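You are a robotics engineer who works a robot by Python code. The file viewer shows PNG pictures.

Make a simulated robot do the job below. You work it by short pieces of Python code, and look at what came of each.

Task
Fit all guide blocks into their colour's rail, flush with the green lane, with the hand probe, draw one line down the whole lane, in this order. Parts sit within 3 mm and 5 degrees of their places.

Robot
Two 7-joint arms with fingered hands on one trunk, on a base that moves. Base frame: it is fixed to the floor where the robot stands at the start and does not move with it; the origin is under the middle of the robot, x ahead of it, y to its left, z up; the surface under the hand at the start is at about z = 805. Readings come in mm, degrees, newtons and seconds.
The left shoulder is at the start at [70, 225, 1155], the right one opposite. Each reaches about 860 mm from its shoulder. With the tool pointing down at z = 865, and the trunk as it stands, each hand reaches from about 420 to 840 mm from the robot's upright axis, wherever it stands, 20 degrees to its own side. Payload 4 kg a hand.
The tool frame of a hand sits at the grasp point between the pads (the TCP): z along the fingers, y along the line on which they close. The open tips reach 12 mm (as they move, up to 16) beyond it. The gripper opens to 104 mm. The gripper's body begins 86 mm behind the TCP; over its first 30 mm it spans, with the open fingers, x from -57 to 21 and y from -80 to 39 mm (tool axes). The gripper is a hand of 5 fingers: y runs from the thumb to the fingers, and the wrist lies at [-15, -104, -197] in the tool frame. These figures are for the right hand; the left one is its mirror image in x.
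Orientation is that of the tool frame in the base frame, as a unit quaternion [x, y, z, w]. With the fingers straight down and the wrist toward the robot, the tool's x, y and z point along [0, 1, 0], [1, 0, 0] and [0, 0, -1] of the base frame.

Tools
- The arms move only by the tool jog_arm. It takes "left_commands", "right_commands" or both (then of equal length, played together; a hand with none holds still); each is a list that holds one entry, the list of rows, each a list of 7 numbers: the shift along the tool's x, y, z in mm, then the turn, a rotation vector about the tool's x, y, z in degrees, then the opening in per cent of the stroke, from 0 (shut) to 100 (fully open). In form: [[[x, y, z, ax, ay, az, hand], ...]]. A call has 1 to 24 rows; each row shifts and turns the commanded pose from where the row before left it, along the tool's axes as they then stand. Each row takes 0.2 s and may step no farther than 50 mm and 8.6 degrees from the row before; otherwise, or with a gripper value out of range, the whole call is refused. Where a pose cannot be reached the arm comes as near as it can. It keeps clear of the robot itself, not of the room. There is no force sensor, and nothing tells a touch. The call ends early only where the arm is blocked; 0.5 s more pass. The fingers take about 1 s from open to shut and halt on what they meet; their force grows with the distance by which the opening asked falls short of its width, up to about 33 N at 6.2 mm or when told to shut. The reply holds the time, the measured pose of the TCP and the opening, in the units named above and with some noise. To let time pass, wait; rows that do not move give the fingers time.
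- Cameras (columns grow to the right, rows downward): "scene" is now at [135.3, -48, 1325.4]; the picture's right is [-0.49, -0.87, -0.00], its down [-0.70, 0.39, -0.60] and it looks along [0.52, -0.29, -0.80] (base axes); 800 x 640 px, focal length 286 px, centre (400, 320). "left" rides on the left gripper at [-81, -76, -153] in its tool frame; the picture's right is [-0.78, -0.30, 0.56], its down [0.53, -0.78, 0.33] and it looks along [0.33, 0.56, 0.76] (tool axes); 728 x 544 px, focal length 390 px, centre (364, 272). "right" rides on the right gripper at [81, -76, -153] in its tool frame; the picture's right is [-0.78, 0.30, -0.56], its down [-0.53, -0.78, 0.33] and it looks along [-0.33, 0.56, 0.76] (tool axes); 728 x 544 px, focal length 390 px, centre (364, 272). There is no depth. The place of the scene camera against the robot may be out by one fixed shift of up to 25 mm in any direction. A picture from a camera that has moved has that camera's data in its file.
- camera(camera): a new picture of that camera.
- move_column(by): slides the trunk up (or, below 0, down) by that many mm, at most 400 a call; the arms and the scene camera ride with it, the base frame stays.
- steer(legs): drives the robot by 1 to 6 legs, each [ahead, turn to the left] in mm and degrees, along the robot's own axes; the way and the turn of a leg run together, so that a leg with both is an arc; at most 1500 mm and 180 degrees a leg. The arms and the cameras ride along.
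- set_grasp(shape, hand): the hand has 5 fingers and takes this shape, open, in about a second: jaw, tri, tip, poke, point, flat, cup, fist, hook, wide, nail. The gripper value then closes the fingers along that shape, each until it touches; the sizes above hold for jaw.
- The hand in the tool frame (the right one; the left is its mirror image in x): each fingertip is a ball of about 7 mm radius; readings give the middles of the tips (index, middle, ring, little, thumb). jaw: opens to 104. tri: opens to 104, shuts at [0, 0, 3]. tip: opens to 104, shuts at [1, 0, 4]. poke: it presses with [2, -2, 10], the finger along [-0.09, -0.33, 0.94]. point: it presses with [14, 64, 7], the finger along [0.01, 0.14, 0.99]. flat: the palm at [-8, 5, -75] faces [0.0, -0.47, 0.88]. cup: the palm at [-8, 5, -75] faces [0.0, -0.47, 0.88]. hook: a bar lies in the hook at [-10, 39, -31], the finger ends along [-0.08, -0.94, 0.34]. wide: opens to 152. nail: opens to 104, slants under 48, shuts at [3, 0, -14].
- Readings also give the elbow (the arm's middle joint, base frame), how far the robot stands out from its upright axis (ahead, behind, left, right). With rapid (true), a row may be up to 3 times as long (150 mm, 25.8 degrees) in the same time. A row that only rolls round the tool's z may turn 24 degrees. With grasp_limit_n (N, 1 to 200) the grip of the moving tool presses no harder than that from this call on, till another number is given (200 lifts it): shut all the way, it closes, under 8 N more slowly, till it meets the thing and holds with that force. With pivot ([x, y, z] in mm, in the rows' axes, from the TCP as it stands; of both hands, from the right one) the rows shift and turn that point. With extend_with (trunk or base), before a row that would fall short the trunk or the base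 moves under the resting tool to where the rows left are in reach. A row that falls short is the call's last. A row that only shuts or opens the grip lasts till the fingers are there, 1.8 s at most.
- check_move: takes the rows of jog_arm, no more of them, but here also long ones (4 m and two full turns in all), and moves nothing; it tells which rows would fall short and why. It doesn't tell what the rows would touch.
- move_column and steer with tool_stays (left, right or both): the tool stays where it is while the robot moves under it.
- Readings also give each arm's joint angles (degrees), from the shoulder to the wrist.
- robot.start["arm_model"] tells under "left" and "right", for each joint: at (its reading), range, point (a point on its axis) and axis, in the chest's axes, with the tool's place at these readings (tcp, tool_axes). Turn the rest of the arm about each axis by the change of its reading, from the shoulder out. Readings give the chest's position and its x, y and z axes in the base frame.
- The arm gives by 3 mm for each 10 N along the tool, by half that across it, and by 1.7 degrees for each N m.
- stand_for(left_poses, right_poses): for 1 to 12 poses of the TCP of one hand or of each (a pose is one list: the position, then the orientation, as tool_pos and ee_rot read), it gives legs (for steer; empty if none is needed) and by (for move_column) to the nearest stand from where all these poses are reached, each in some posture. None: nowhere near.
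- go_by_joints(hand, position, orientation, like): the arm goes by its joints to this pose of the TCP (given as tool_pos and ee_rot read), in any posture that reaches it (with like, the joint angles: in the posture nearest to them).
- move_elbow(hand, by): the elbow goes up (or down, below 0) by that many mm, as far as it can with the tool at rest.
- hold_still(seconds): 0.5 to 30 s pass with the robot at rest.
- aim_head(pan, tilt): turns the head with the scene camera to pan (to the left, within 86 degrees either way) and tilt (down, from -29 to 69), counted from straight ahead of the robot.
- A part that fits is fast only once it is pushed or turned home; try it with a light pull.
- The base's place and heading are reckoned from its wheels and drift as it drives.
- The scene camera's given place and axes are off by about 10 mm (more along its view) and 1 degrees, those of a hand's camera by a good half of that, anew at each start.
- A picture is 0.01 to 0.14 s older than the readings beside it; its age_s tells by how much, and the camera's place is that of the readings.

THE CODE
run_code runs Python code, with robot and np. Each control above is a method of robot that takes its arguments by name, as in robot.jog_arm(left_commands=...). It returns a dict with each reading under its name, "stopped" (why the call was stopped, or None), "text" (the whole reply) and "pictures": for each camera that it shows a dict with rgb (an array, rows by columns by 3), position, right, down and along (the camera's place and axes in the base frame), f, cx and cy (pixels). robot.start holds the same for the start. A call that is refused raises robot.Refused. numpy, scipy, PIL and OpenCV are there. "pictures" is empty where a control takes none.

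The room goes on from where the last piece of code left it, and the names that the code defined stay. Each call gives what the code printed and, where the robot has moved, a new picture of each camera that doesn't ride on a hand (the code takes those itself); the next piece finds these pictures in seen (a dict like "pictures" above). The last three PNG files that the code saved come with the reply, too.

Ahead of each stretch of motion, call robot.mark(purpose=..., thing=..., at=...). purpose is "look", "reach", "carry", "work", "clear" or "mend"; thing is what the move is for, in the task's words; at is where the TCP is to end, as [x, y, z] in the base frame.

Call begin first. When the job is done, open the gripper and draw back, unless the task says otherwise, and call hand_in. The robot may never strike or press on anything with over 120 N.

Request:
begin()

```text
The code runs in /workdir/runs/start0.
clock: 0.0
left_tool_pos: [555.2, -30.5, 1127.1]
left_ee_rot: [0.707, 0.707, 0.0, 0.0]
left_finger_gap: 103.9
left_shape: jaw
left_fingertips: [[-5.2, 58.1, 2.3], [11.5, 58.6, 3.9], [28.3, 59.2, 0.3], [43.1, 56.6, -19.0], [0.4, -59.4, 1.7]]
left_joint angles: [103.7, 12.2, -76.9, 90.0, -112.9, 97.3, -106.3]
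left_elbow: [385.6, 275.3, 1236.9]
right_tool_pos: [364.6, -403.1, 1070.5]
right_ee_rot: [0.707, 0.707, 0.0, 0.0]
right_finger_gap: 103.5
right_shape: jaw
right_fingertips: [[6.2, 58.0, 2.6], [-11.0, 58.7, 3.9], [-27.9, 59.3, 0.3], [-43.8, 57.3, -19.3], [0.0, -58.2, 2.0]]
right_joint angles: [35.5, 130.8, -32.5, 132.7, 106.9, -40.7, 23.0]
right_elbow: [-37.0, -482.6, 1333.4]
trunk travel left (down, up): [-650.0, 290.0]
robot x, y, heading: [1.5, 0.9, 0.1]
stands out: [631.0, 270.0, 341.0, 557.0]
chest position: [1.1, 0.3, 1156.1]
chest axes: [[1.0, 0.0, -0.0001], [0.0, 1.0, 0.0002], [0.0001, -0.0002, 1.0]]
head pan, tilt: [-29.3, 53.4]
at 0 s; pictures: scene
```

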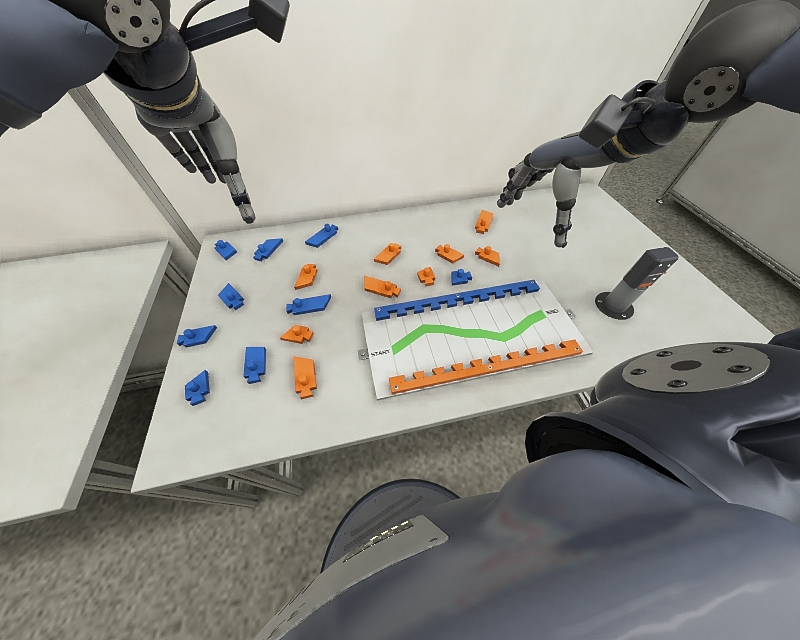

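```python
from PIL import Image
import cv2, json
print(robot.start.keys())
P={}
for c in ['scene','left','right']:
    r=robot.camera(camera=c)
    P[c]=r['pictures'][c]
    print(c,{k:v for k,v in P[c].items() if k!='rgb'})
im=Image.fromarray(P['scene']['rgb']).crop((160,180,700,430)).resize((1620,750),Image.LANCZOS); im.save('s0.png')
Image.fromarray(P['left']['rgb']).save('l0.png')
Image.fromarray(P['right']['rgb']).save('r0.png')
print(robot.start['arm_model'])
print(r['text'])
```

```text
dict_keys(['stopped', 'text', 'clock', 'left_tool_pos', 'left_ee_rot', 'left_finger_gap', 'left_shape', 'left_fingertips', 'left_joint angles', 'left_elbow', 'right_tool_pos', 'right_ee_rot', 'right_finger_gap', 'right_shape', 'right_fingertips', 'right_joint angles', 'right_elbow', 'trunk travel left (down, up)', 'robot x, y, heading', 'stands out', 'chest position', 'chest axes', 'head pan, tilt', 'pictures', 'arm_model'])
scene {'position': array([ 135.3,  -48. , 1325.4]), 'right': array([-4.899e-01, -8.718e-01, -1.000e-04]), 'down': array([-0.6996,  0.3932, -0.5965]), 'along': array([ 0.5201, -0.2922, -0.8026]), 'f': 286.3, 'cx': 400.0, 'cy': 320.0, 'age_s': 0.023}
left {'position': array([ 477.5, -111.5, 1279.6]), 'right': array([-0.296 , -0.7769, -0.5557]), 'down': array([-0.7776,  0.5339, -0.3322]), 'along': array([ 0.5548,  0.3338, -0.7621]), 'f': 390.2, 'cx': 364.0, 'cy': 272.0, 'age_s': 0.031}
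right {'position': array([ 289.3, -322.4, 1223.8]), 'right': array([ 0.2954, -0.7758,  0.5576]), 'down': array([-0.7767, -0.5349, -0.3327]), 'along': array([ 0.5563, -0.3346, -0.7606]), 'f': 390.2, 'cx': 364.0, 'cy': 272.0, 'age_s': 0.016}
{'left': {'at': [103.71, 12.21, -76.87, 90.02, -112.93, 97.32, -106.3], 'range': [[-66.0, 170.0], [-23.0, 147.0], [-147.0, 147.0], [2.0, 144.0], [-164.0, 164.0], [-115.0, 115.0], [-172.0, 172.0]], 'point': [[69.8, 155.2, 0.1], [69.8, 225.2, 0.0], [163.8, 246.1, 23.0], [386.1, 275.9, 81.9], [419.5, 185.7, 113.3], [450.3, -14.9, 170.1], [483.4, -14.9, 126.2]], 'axis': [[0.0, -1.0, 0.0002], [-0.2371, 0.0002, 0.9715], [-0.9495, -0.2115, -0.2317], [0.2776, -0.2221, -0.9347], [-0.1458, 0.9519, -0.2695], [0.7664, 0.2809, 0.5777], [-0.6019, 0.0, 0.7986]], 'slides': [False, False, False, False, False, False, False], 'tcp': [554.7, -30.0, -27.1], 'tool_axes': [[-0.0002, 1.0, -0.0002], [1.0, 0.0002, 0.0001], [0.0001, -0.0002, -1.0]]}, 'right': {'at': [35.55, 130.8, -32.53, 132.7, 106.88, -40.73, 23.03], 'range': [[-66.0, 170.0], [-23.0, 147.0], [-147.0, 147.0], [2.0, 144.0], [-164.0, 164.0], [-115.0, 115.0], [-172.0, 172.0]], 'point': [[69.8, -154.8, 0.1], [69.8, -224.8, 0.1], [32.2, -299.8, 52.7], [-37.1, -481.6, 178.7], [62.7, -472.2, 164.6], [259.9, -418.4, 113.2], [293.0, -418.4, 69.3]], 'axis': [[0.0, -1.0, 0.0002], [-0.8136, -0.0001, -0.5815], [-0.3799, -0.7569, 0.5317], [0.0663, 0.551, 0.8319], [0.9357, 0.2552, -0.2436], [0.3124, -0.9203, 0.2356], [0.602, -0.0001, -0.7985]], 'slides': [False, False, False, False, False, False, False], 'tcp': [364.4, -403.4, -84.0], 'tool_axes': [[0.0001, 1.0, -0.0001], [1.0, -0.0001, 0.0002], [0.0002, -0.0001, -1.0]]}}
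taken
at 0 s; pictures: s0.png, l0.png, r0.png
```

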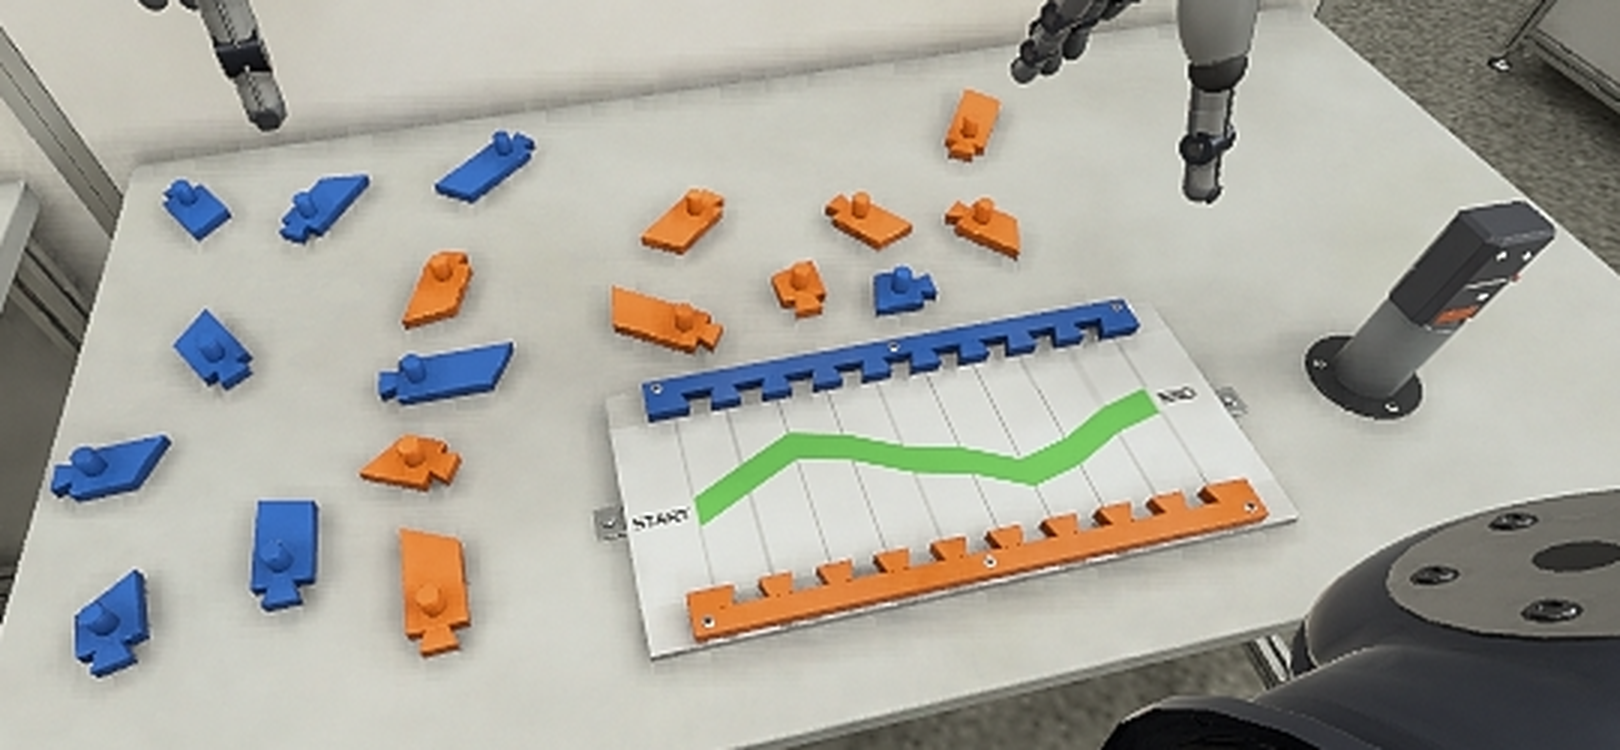

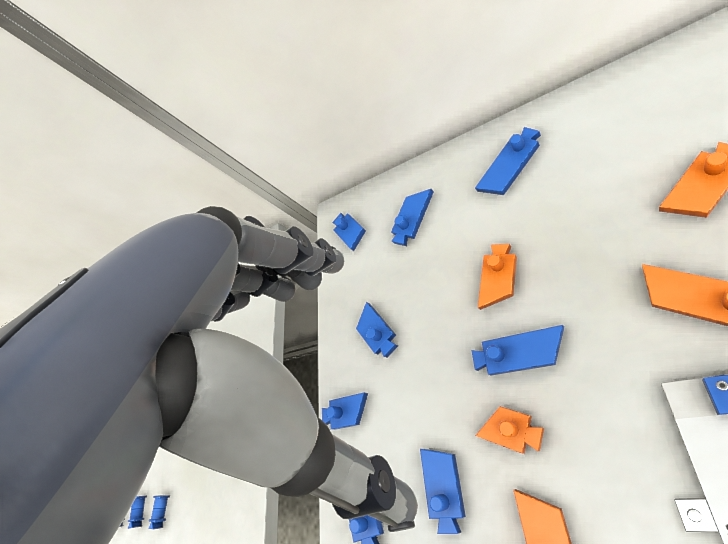

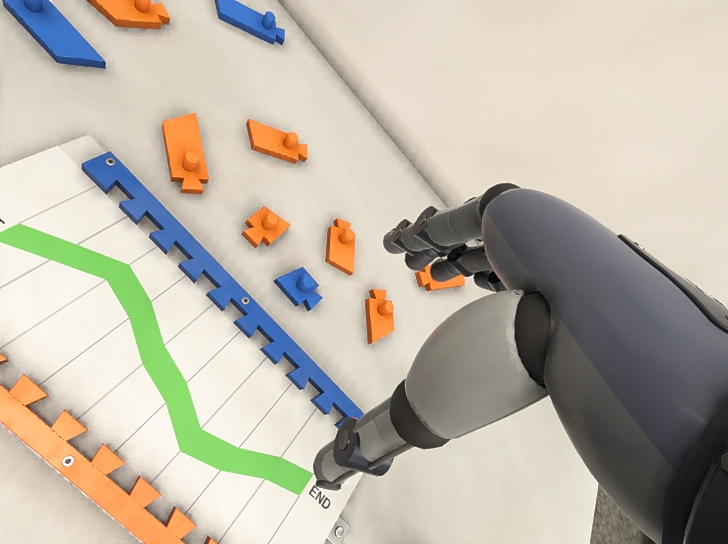

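```python
def proj(p,X):
    X=np.asarray(X,float); d=X-p['position']
    z=d@p['along']
    return np.stack([p['cx']+p['f']*(d@p['right'])/z, p['cy']+p['f']*(d@p['down'])/z],-1)
def ray(p,uv):
    uv=np.asarray(uv,float)
    return p['along']+((uv[...,0:1]-p['cx'])/p['f'])*p['right']+((uv[...,1:2]-p['cy'])/p['f'])*p['down']
def unproj(p,uv,z):
    d=ray(p,uv); t=(z-p['position'][2])/d[...,2]
    return p['position']+d*t[...,None]
def ortho(p,z,x0,x1,y0,y1,s=2.0,grid=50,off=0.0):
    # image: up = +x, left = +y
    H=int((x1-x0)*s);W=int((y1-y0)*s)
    xs=x1-(np.arange(H)+.5)/s; ys=y1-(np.arange(W)+.5)/s
    X=np.stack([np.repeat(xs[:,None],W,1),np.repeat(ys[None],H,0),np.full((H,W),z)],-1)
    uv=(proj(p,X)-off).astype(np.float32)
    im=cv2.remap(p['rgb'],uv[...,0],uv[...,1],cv2.INTER_CUBIC)
    im[((X-p['position'])@p['along'])<=0]=0
    if grid:
        for x in range(int(np.ceil(x0/grid)*grid),int(x1),grid):
            v=int((x1-x)*s); cv2.line(im,(0,v),(12,v),(255,0,0),1); cv2.putText(im,str(x),(14,v+4),0,0.4,(255,0,0),1)
        for y in range(int(np.ceil(y0/grid)*grid),int(y1),grid):
            u=int((y1-y)*s); cv2.line(im,(u,0),(u,12),(255,0,0),1); cv2.putText(im,str(y),(u-12,24),0,0.4,(255,0,0),1)
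    return im
def save(im,n): Image.fromarray(im).save(n)
for c in P: save(ortho(P[c],812,100,900,-750,250,1.4),f'o_{c}.png')
```

```text
at 0 s; pictures: o_scene.png, o_left.png, o_right.png
```

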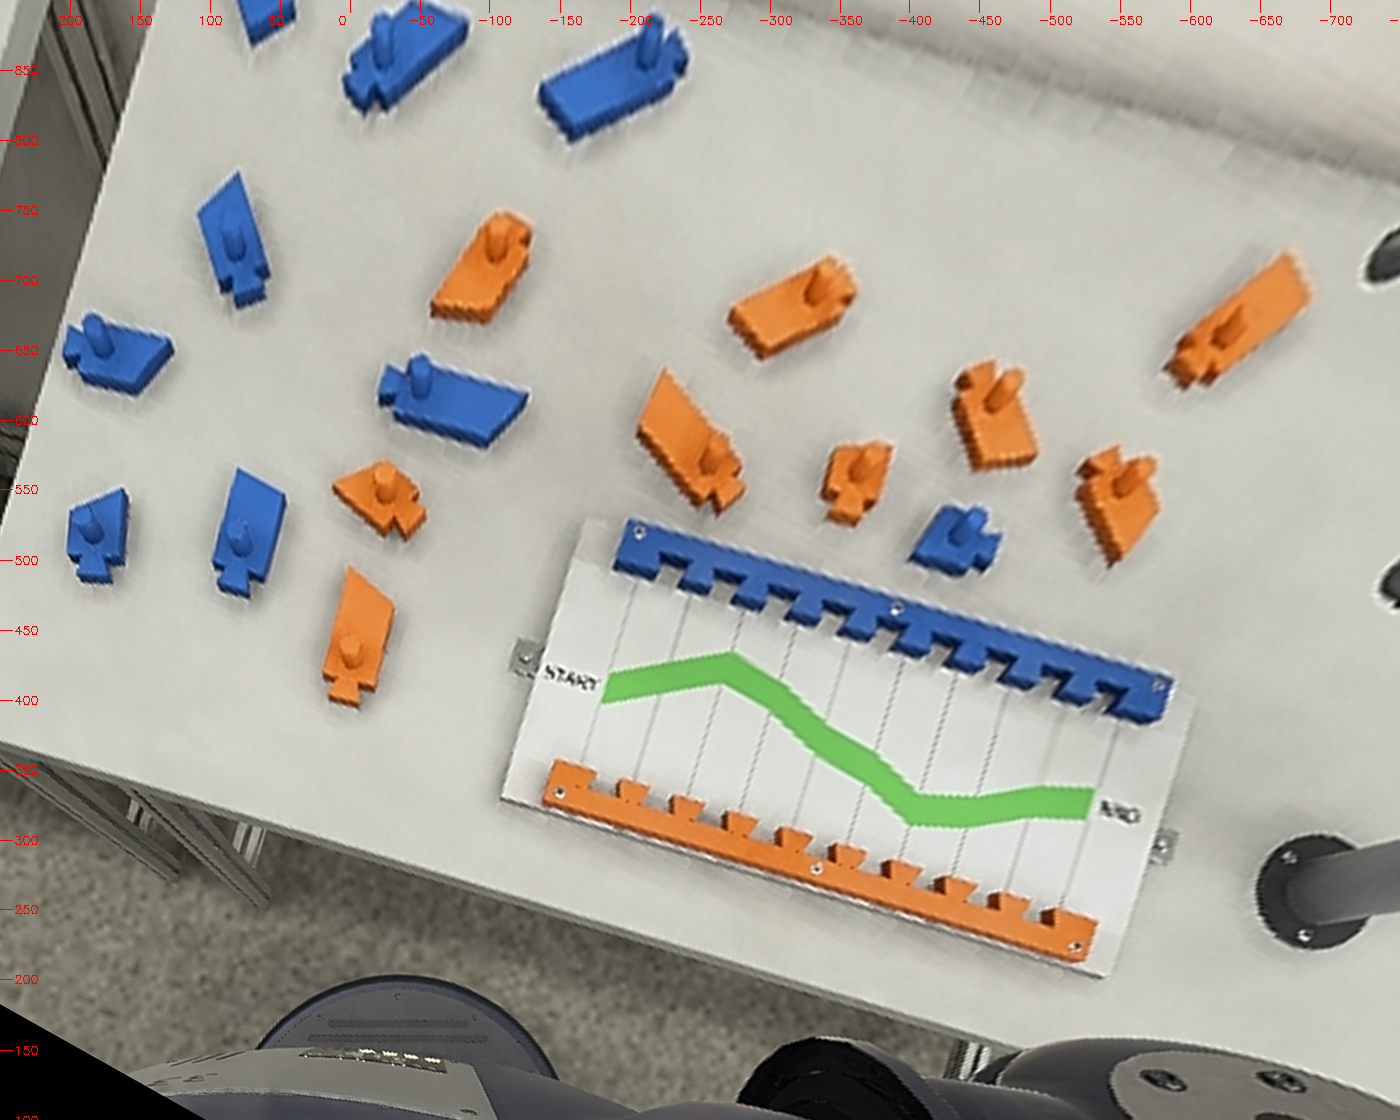

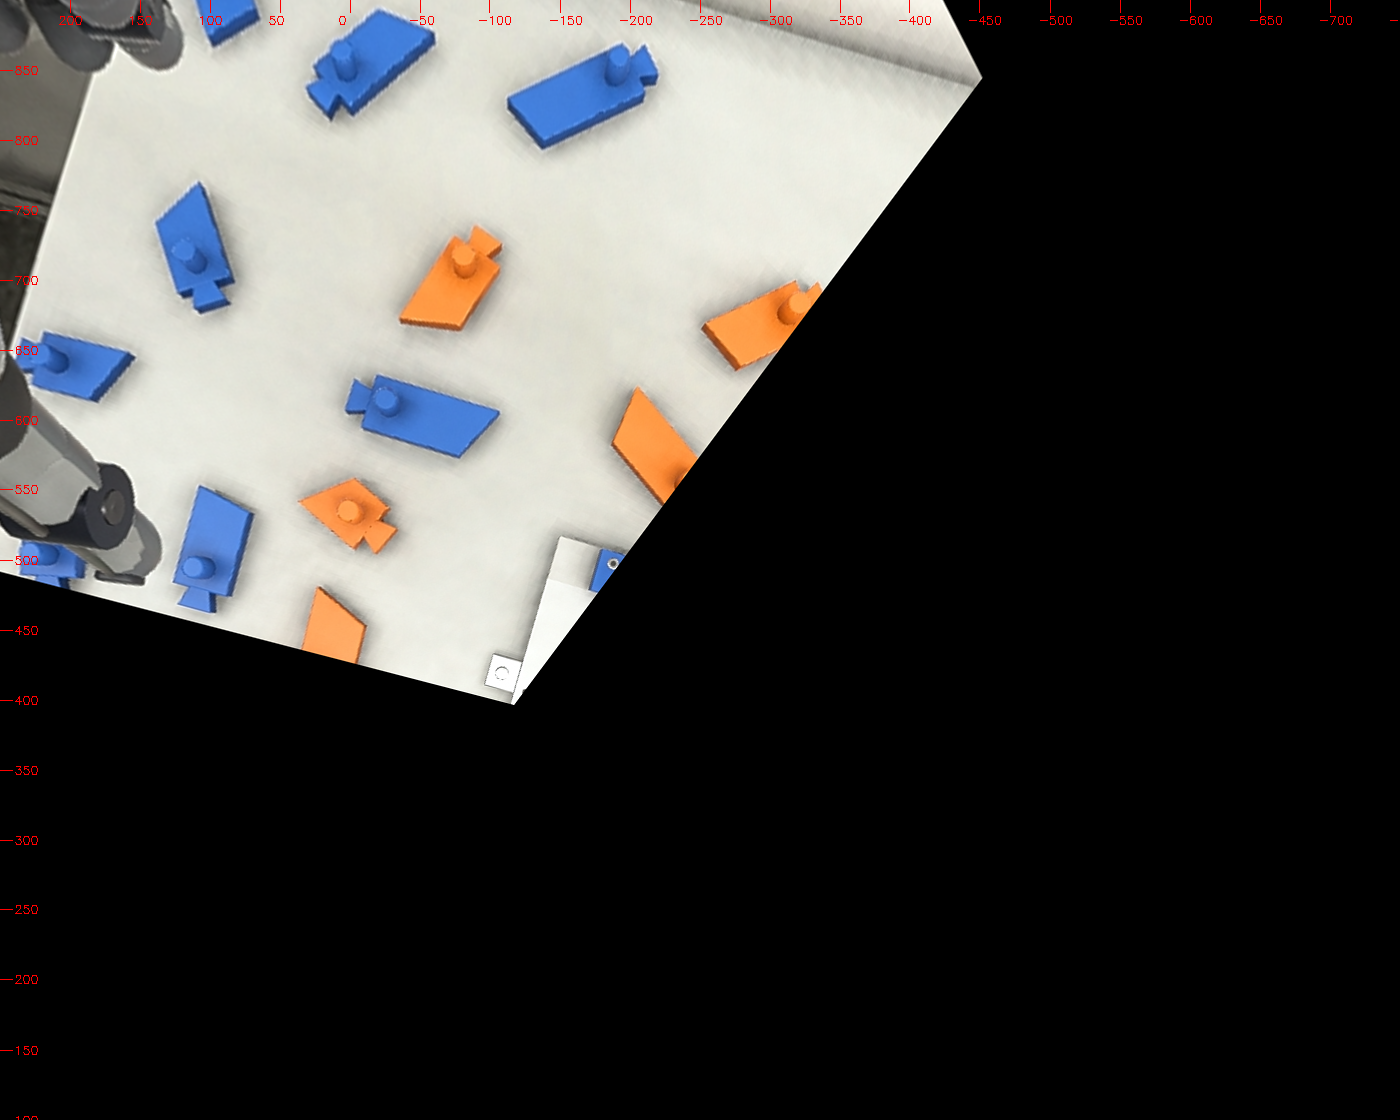

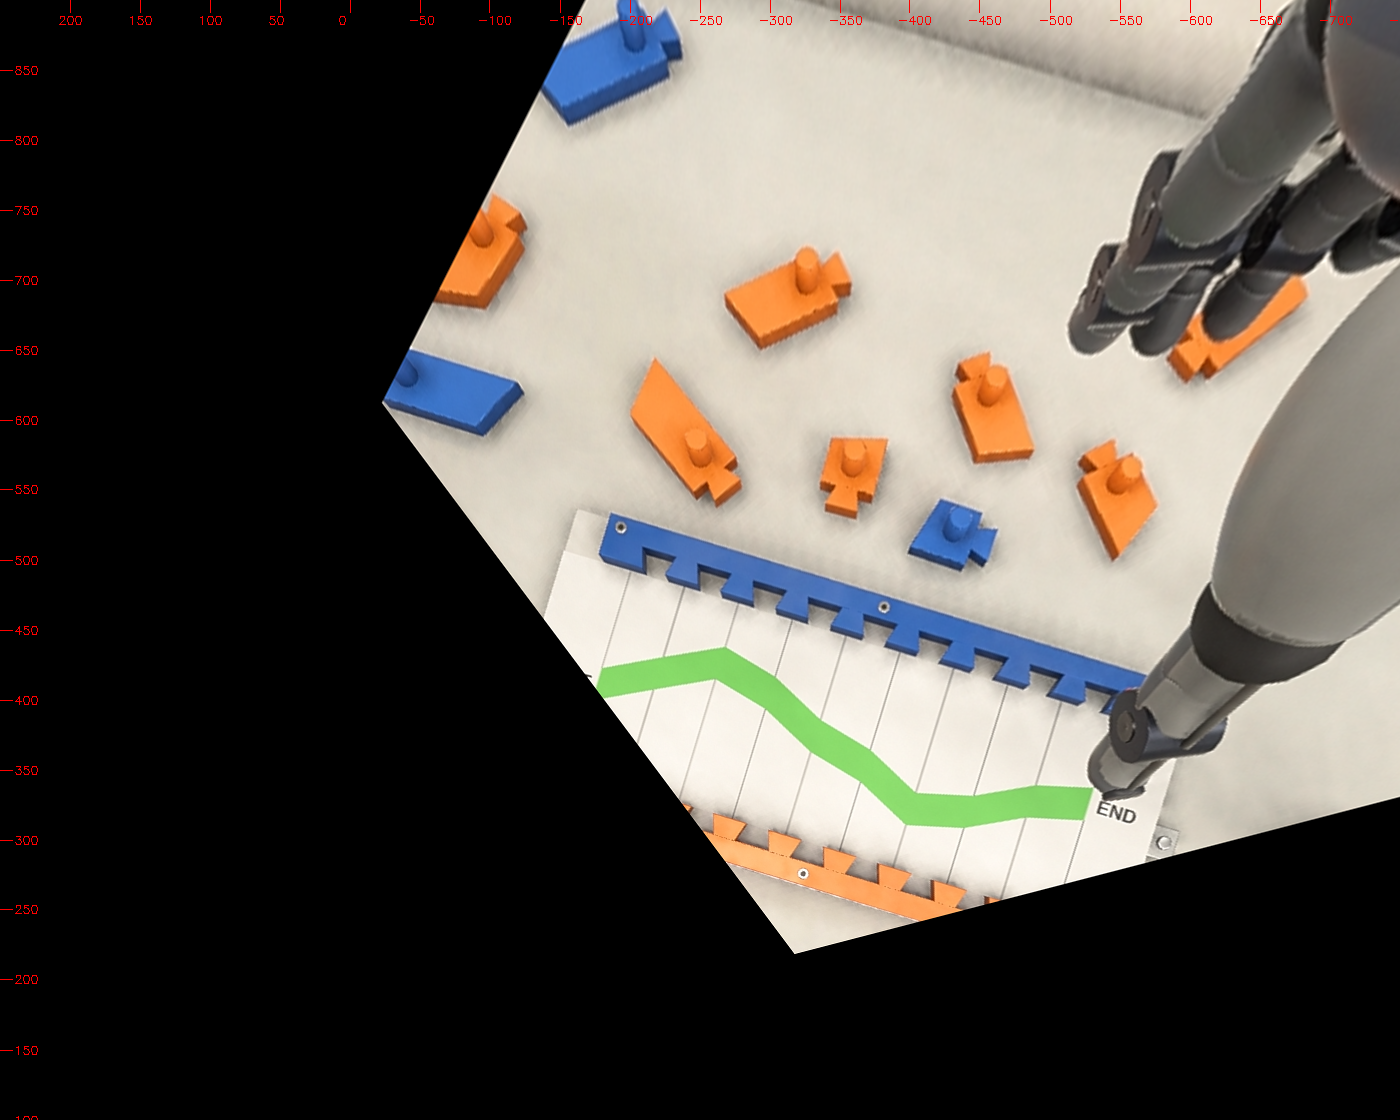

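```python
def shot(c,n=1):
    rs=[robot.camera(camera=c) for _ in range(n)]
    p=dict(rs[-1]['pictures'][c])
    p['rgb']=np.clip(np.mean([r['pictures'][c]['rgb'].astype(np.float32) for r in rs],0)+.5,0,255).astype(np.uint8)
    p['all']=[{k:v for k,v in r['pictures'][c].items() if k!='rgb'} for r in rs]
    p['reads']=[{k:v for k,v in r.items() if k not in('pictures','text')} for r in rs]
    return p
P0={c:shot(c,6) for c in ['scene','left','right']}
for c in P0:
    print(c,[a['position'].tolist() for a in P0[c]['all']])
print(P0['left']['reads'][0])
def zoom(p,box,k,n=None):
    im=p['rgb'] if isinstance(p,dict) else p
    im=cv2.resize(im[box[1]:box[3],box[0]:box[2]],None,fx=k,fy=k,interpolation=cv2.INTER_CUBIC)
    if n: save(im,n)
    return im
zoom(P0['right'],(130,90,430,360),5,'a.png')
zoom(P0['left'],(400,230,620,544),4,'b.png')
zoom(P0['scene'],(570,230,700,340),9,'c.png')
```

```text
scene [[135.3, -48.0, 1325.4], [135.3, -48.0, 1325.4], [135.3, -48.0, 1325.4], [135.3, -48.0, 1325.4], [135.3, -48.0, 1325.4], [135.3, -48.0, 1325.4]]
left [[477.5, -111.5, 1279.6], [477.5, -111.5, 1279.6], [477.5, -111.5, 1279.6], [477.5, -111.5, 1279.6], [477.5, -111.5, 1279.6], [477.5, -111.5, 1279.6]]
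right [[289.3, -322.4, 1223.8], [289.3, -322.4, 1223.8], [289.3, -322.4, 1223.8], [289.3, -322.4, 1223.8], [289.3, -322.4, 1223.8], [289.3, -322.4, 1223.8]]
{'stopped': None, 'taken': ''}
at 0 s; pictures: a.png, b.png, c.png
```

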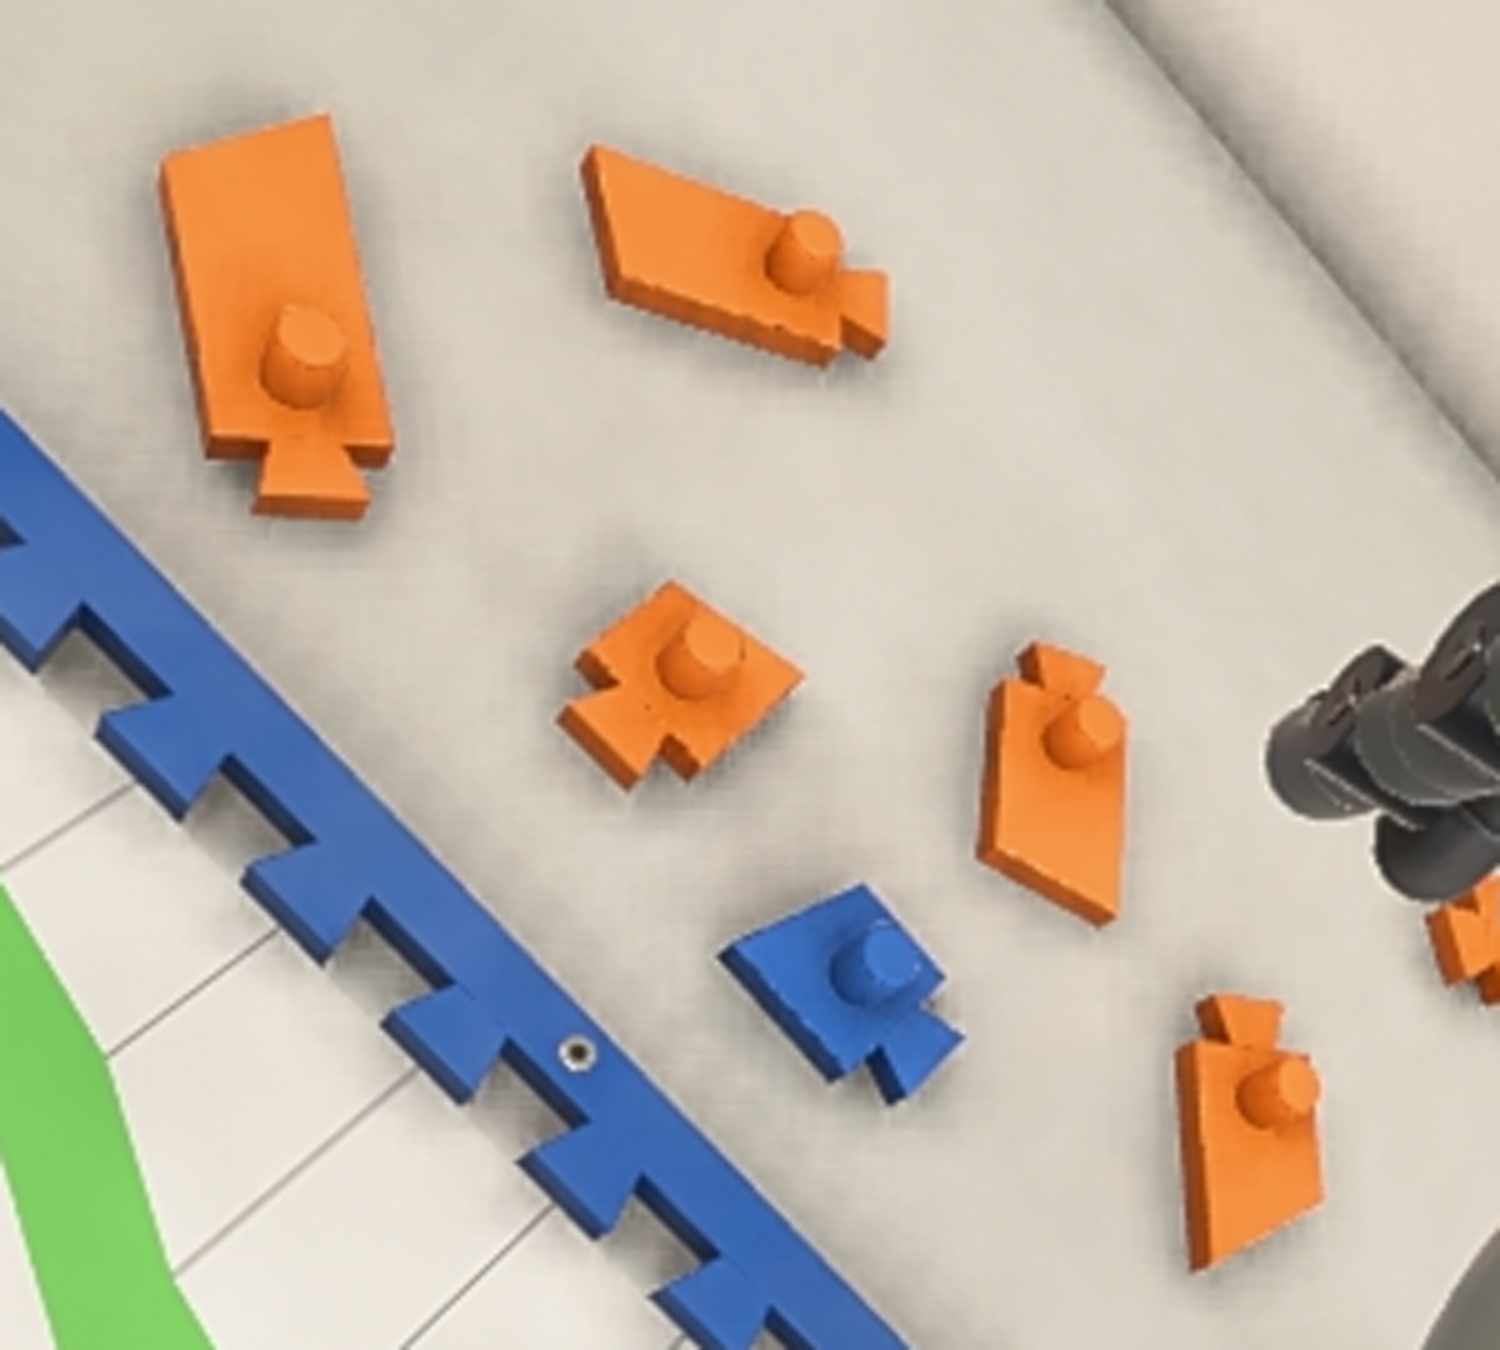

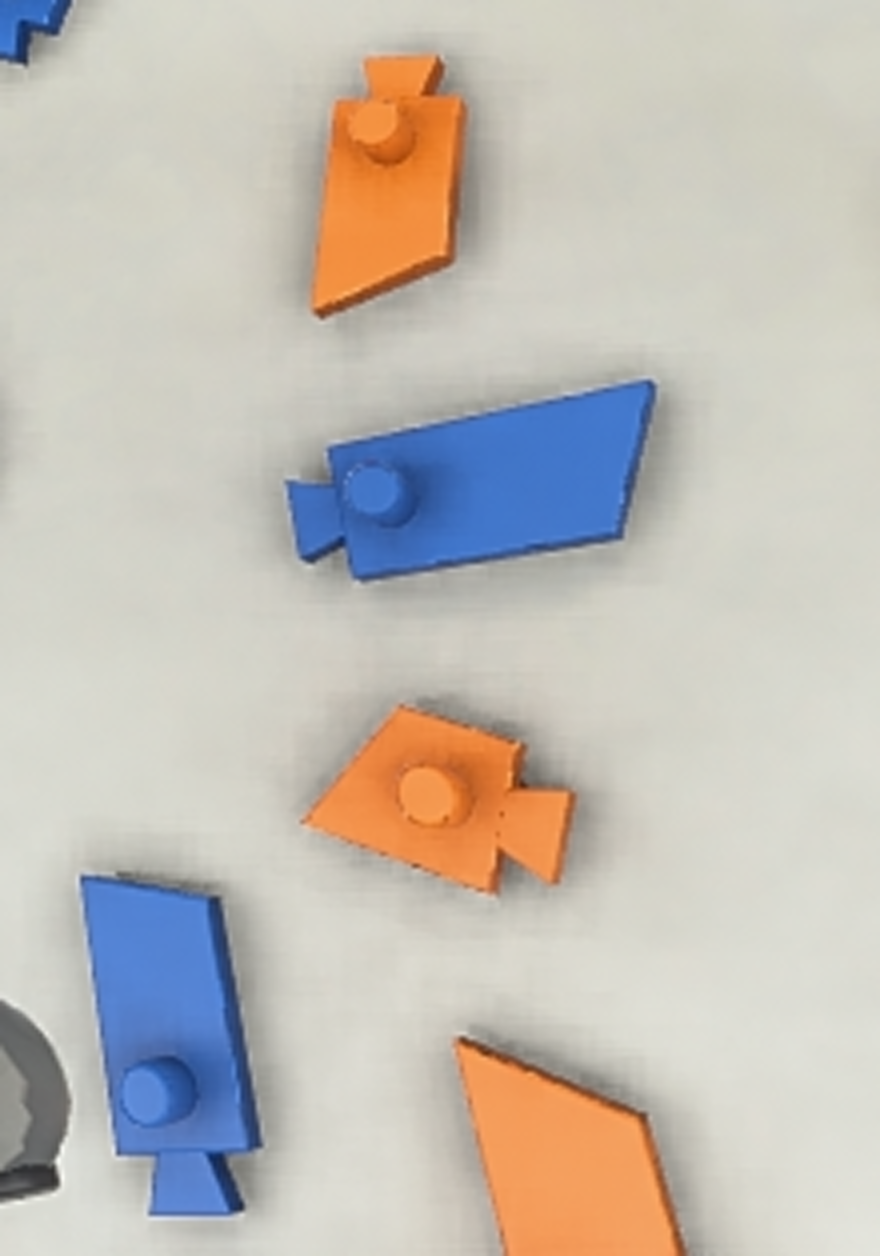

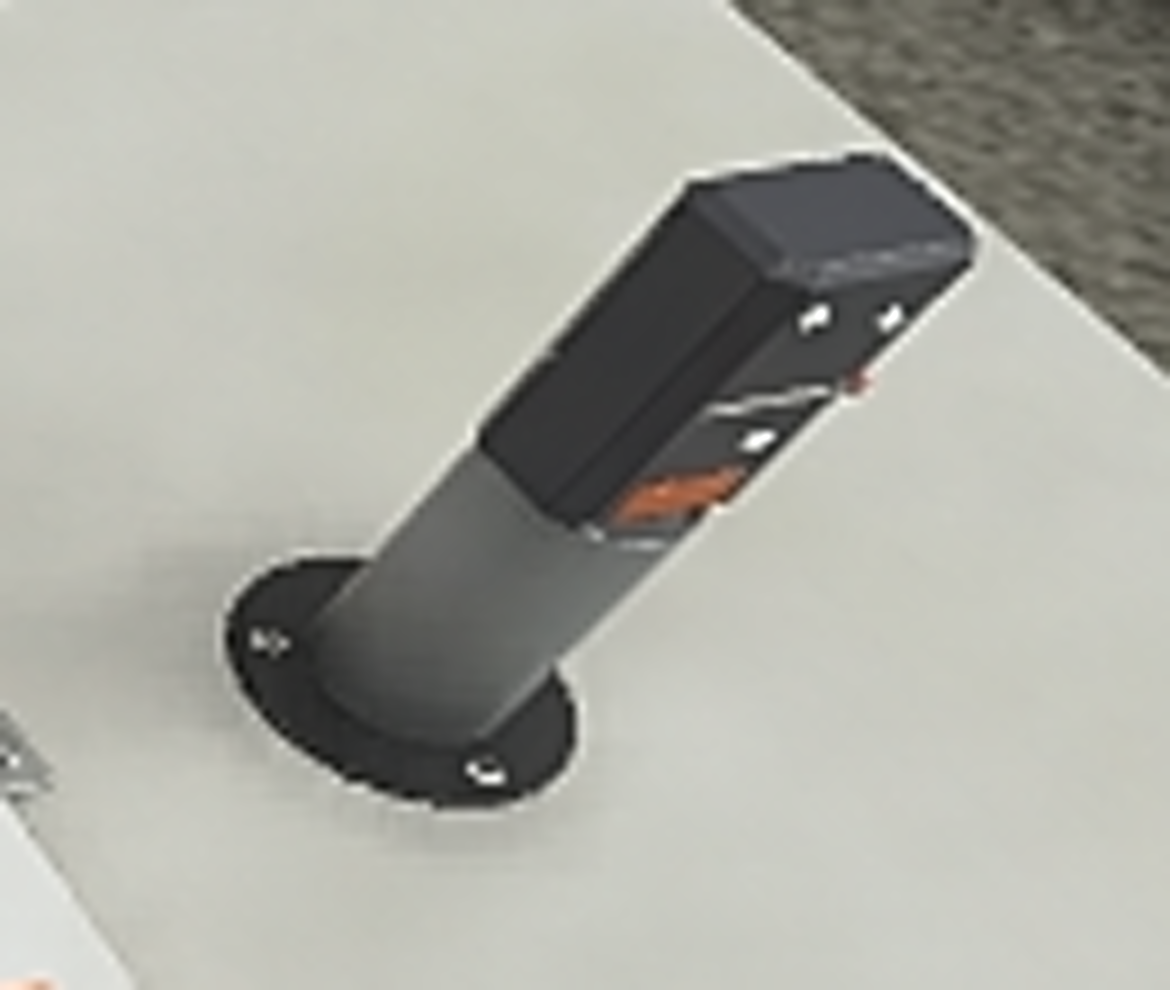

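```python
im=P0['right']['rgb']
c=im[105:200,155:215].astype(np.float32)
rb=np.clip((c[...,0]-c[...,2])*1.2,0,255)
lum=c@np.array([.299,.587,.114])
out=np.concatenate([c,np.repeat(rb[...,None],3,2),np.repeat(lum[...,None],3,2)],1).astype(np.uint8)
save(cv2.resize(out,None,fx=9,fy=9,interpolation=cv2.INTER_NEAREST),'a.png')
print(im[140,160:172]); print(im[140,196:208])
print(P['right']['rgb'][140,160:172])
def Rz(a):
    a=np.radians(a); return np.array([[np.cos(a),-np.sin(a),0],[np.sin(a),np.cos(a),0],[0,0,1]])
def ortho2(p,c,ang,z,hx,hy,s=3.0,grid=20):
    H=int(2*hx*s);W=int(2*hy*s)
    xs=hx-(np.arange(H)+.5)/s; ys=hy-(np.arange(W)+.5)/s
    X=np.stack([np.repeat(xs[:,None],W,1),np.repeat(ys[None],H,0),np.zeros((H,W))],-1)@Rz(ang).T+np.array([c[0],c[1],z])
    uv=(proj(p,X)-.5).astype(np.float32)
    im=cv2.remap(p['rgb'],uv[...,0],uv[...,1],cv2.INTER_CUBIC)
    im[((X-p['position'])@p['along'])<=0]=0
    if grid:
        for x in range(int(np.ceil(-hx/grid)*grid),int(hx),grid):
            v=int((hx-x)*s); cv2.line(im,(0,v),(12,v),(255,0,0),1); cv2.putText(im,str(x),(14,v+4),0,0.4,(255,0,0),1)
        for y in range(int(np.ceil(-hy/grid)*grid),int(hy),grid):
            u=int((hy-y)*s); cv2.line(im,(u,0),(u,12),(255,0,0),1); cv2.putText(im,str(y),(u-12,24),0,0.4,(255,0,0),1)
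    return im
save(ortho2(P0['right'],(372,-353),-16,812,125,250,3.2),'b.png')
save(ortho2(P0['scene'],(372,-360),-16,812,125,250,3.2),'c.png')
import os; print(os.cpu_count())
```

```text
[[172 162 150]
 [166 157 144]
 [164 153 140]
 [172 149 134]
 [128  86  62]
 [146  82  41]
 [228 145  81]
 [243 148  72]
 [243 145  66]
 [244 145  66]
 [244 144  65]
 [244 144  65]]
[[244 142  63]
 [244 143  64]
 [245 144  66]
 [241 145  72]
 [224 142  84]
 [196 142 106]
 [188 161 142]
 [182 168 154]
 [183 172 158]
 [189 178 163]
 [192 182 166]
 [195 185 168]]
[[181 170 158]
 [175 165 152]
 [172 159 146]
 [180 156 140]
 [135  90  66]
 [154  86  43]
 [239 152  86]
 [255 157  78]
 [255 152  69]
 [255 152  70]
 [254 150  69]
 [254 149  68]]
2
at 0 s; pictures: a.png, b.png, c.png
```

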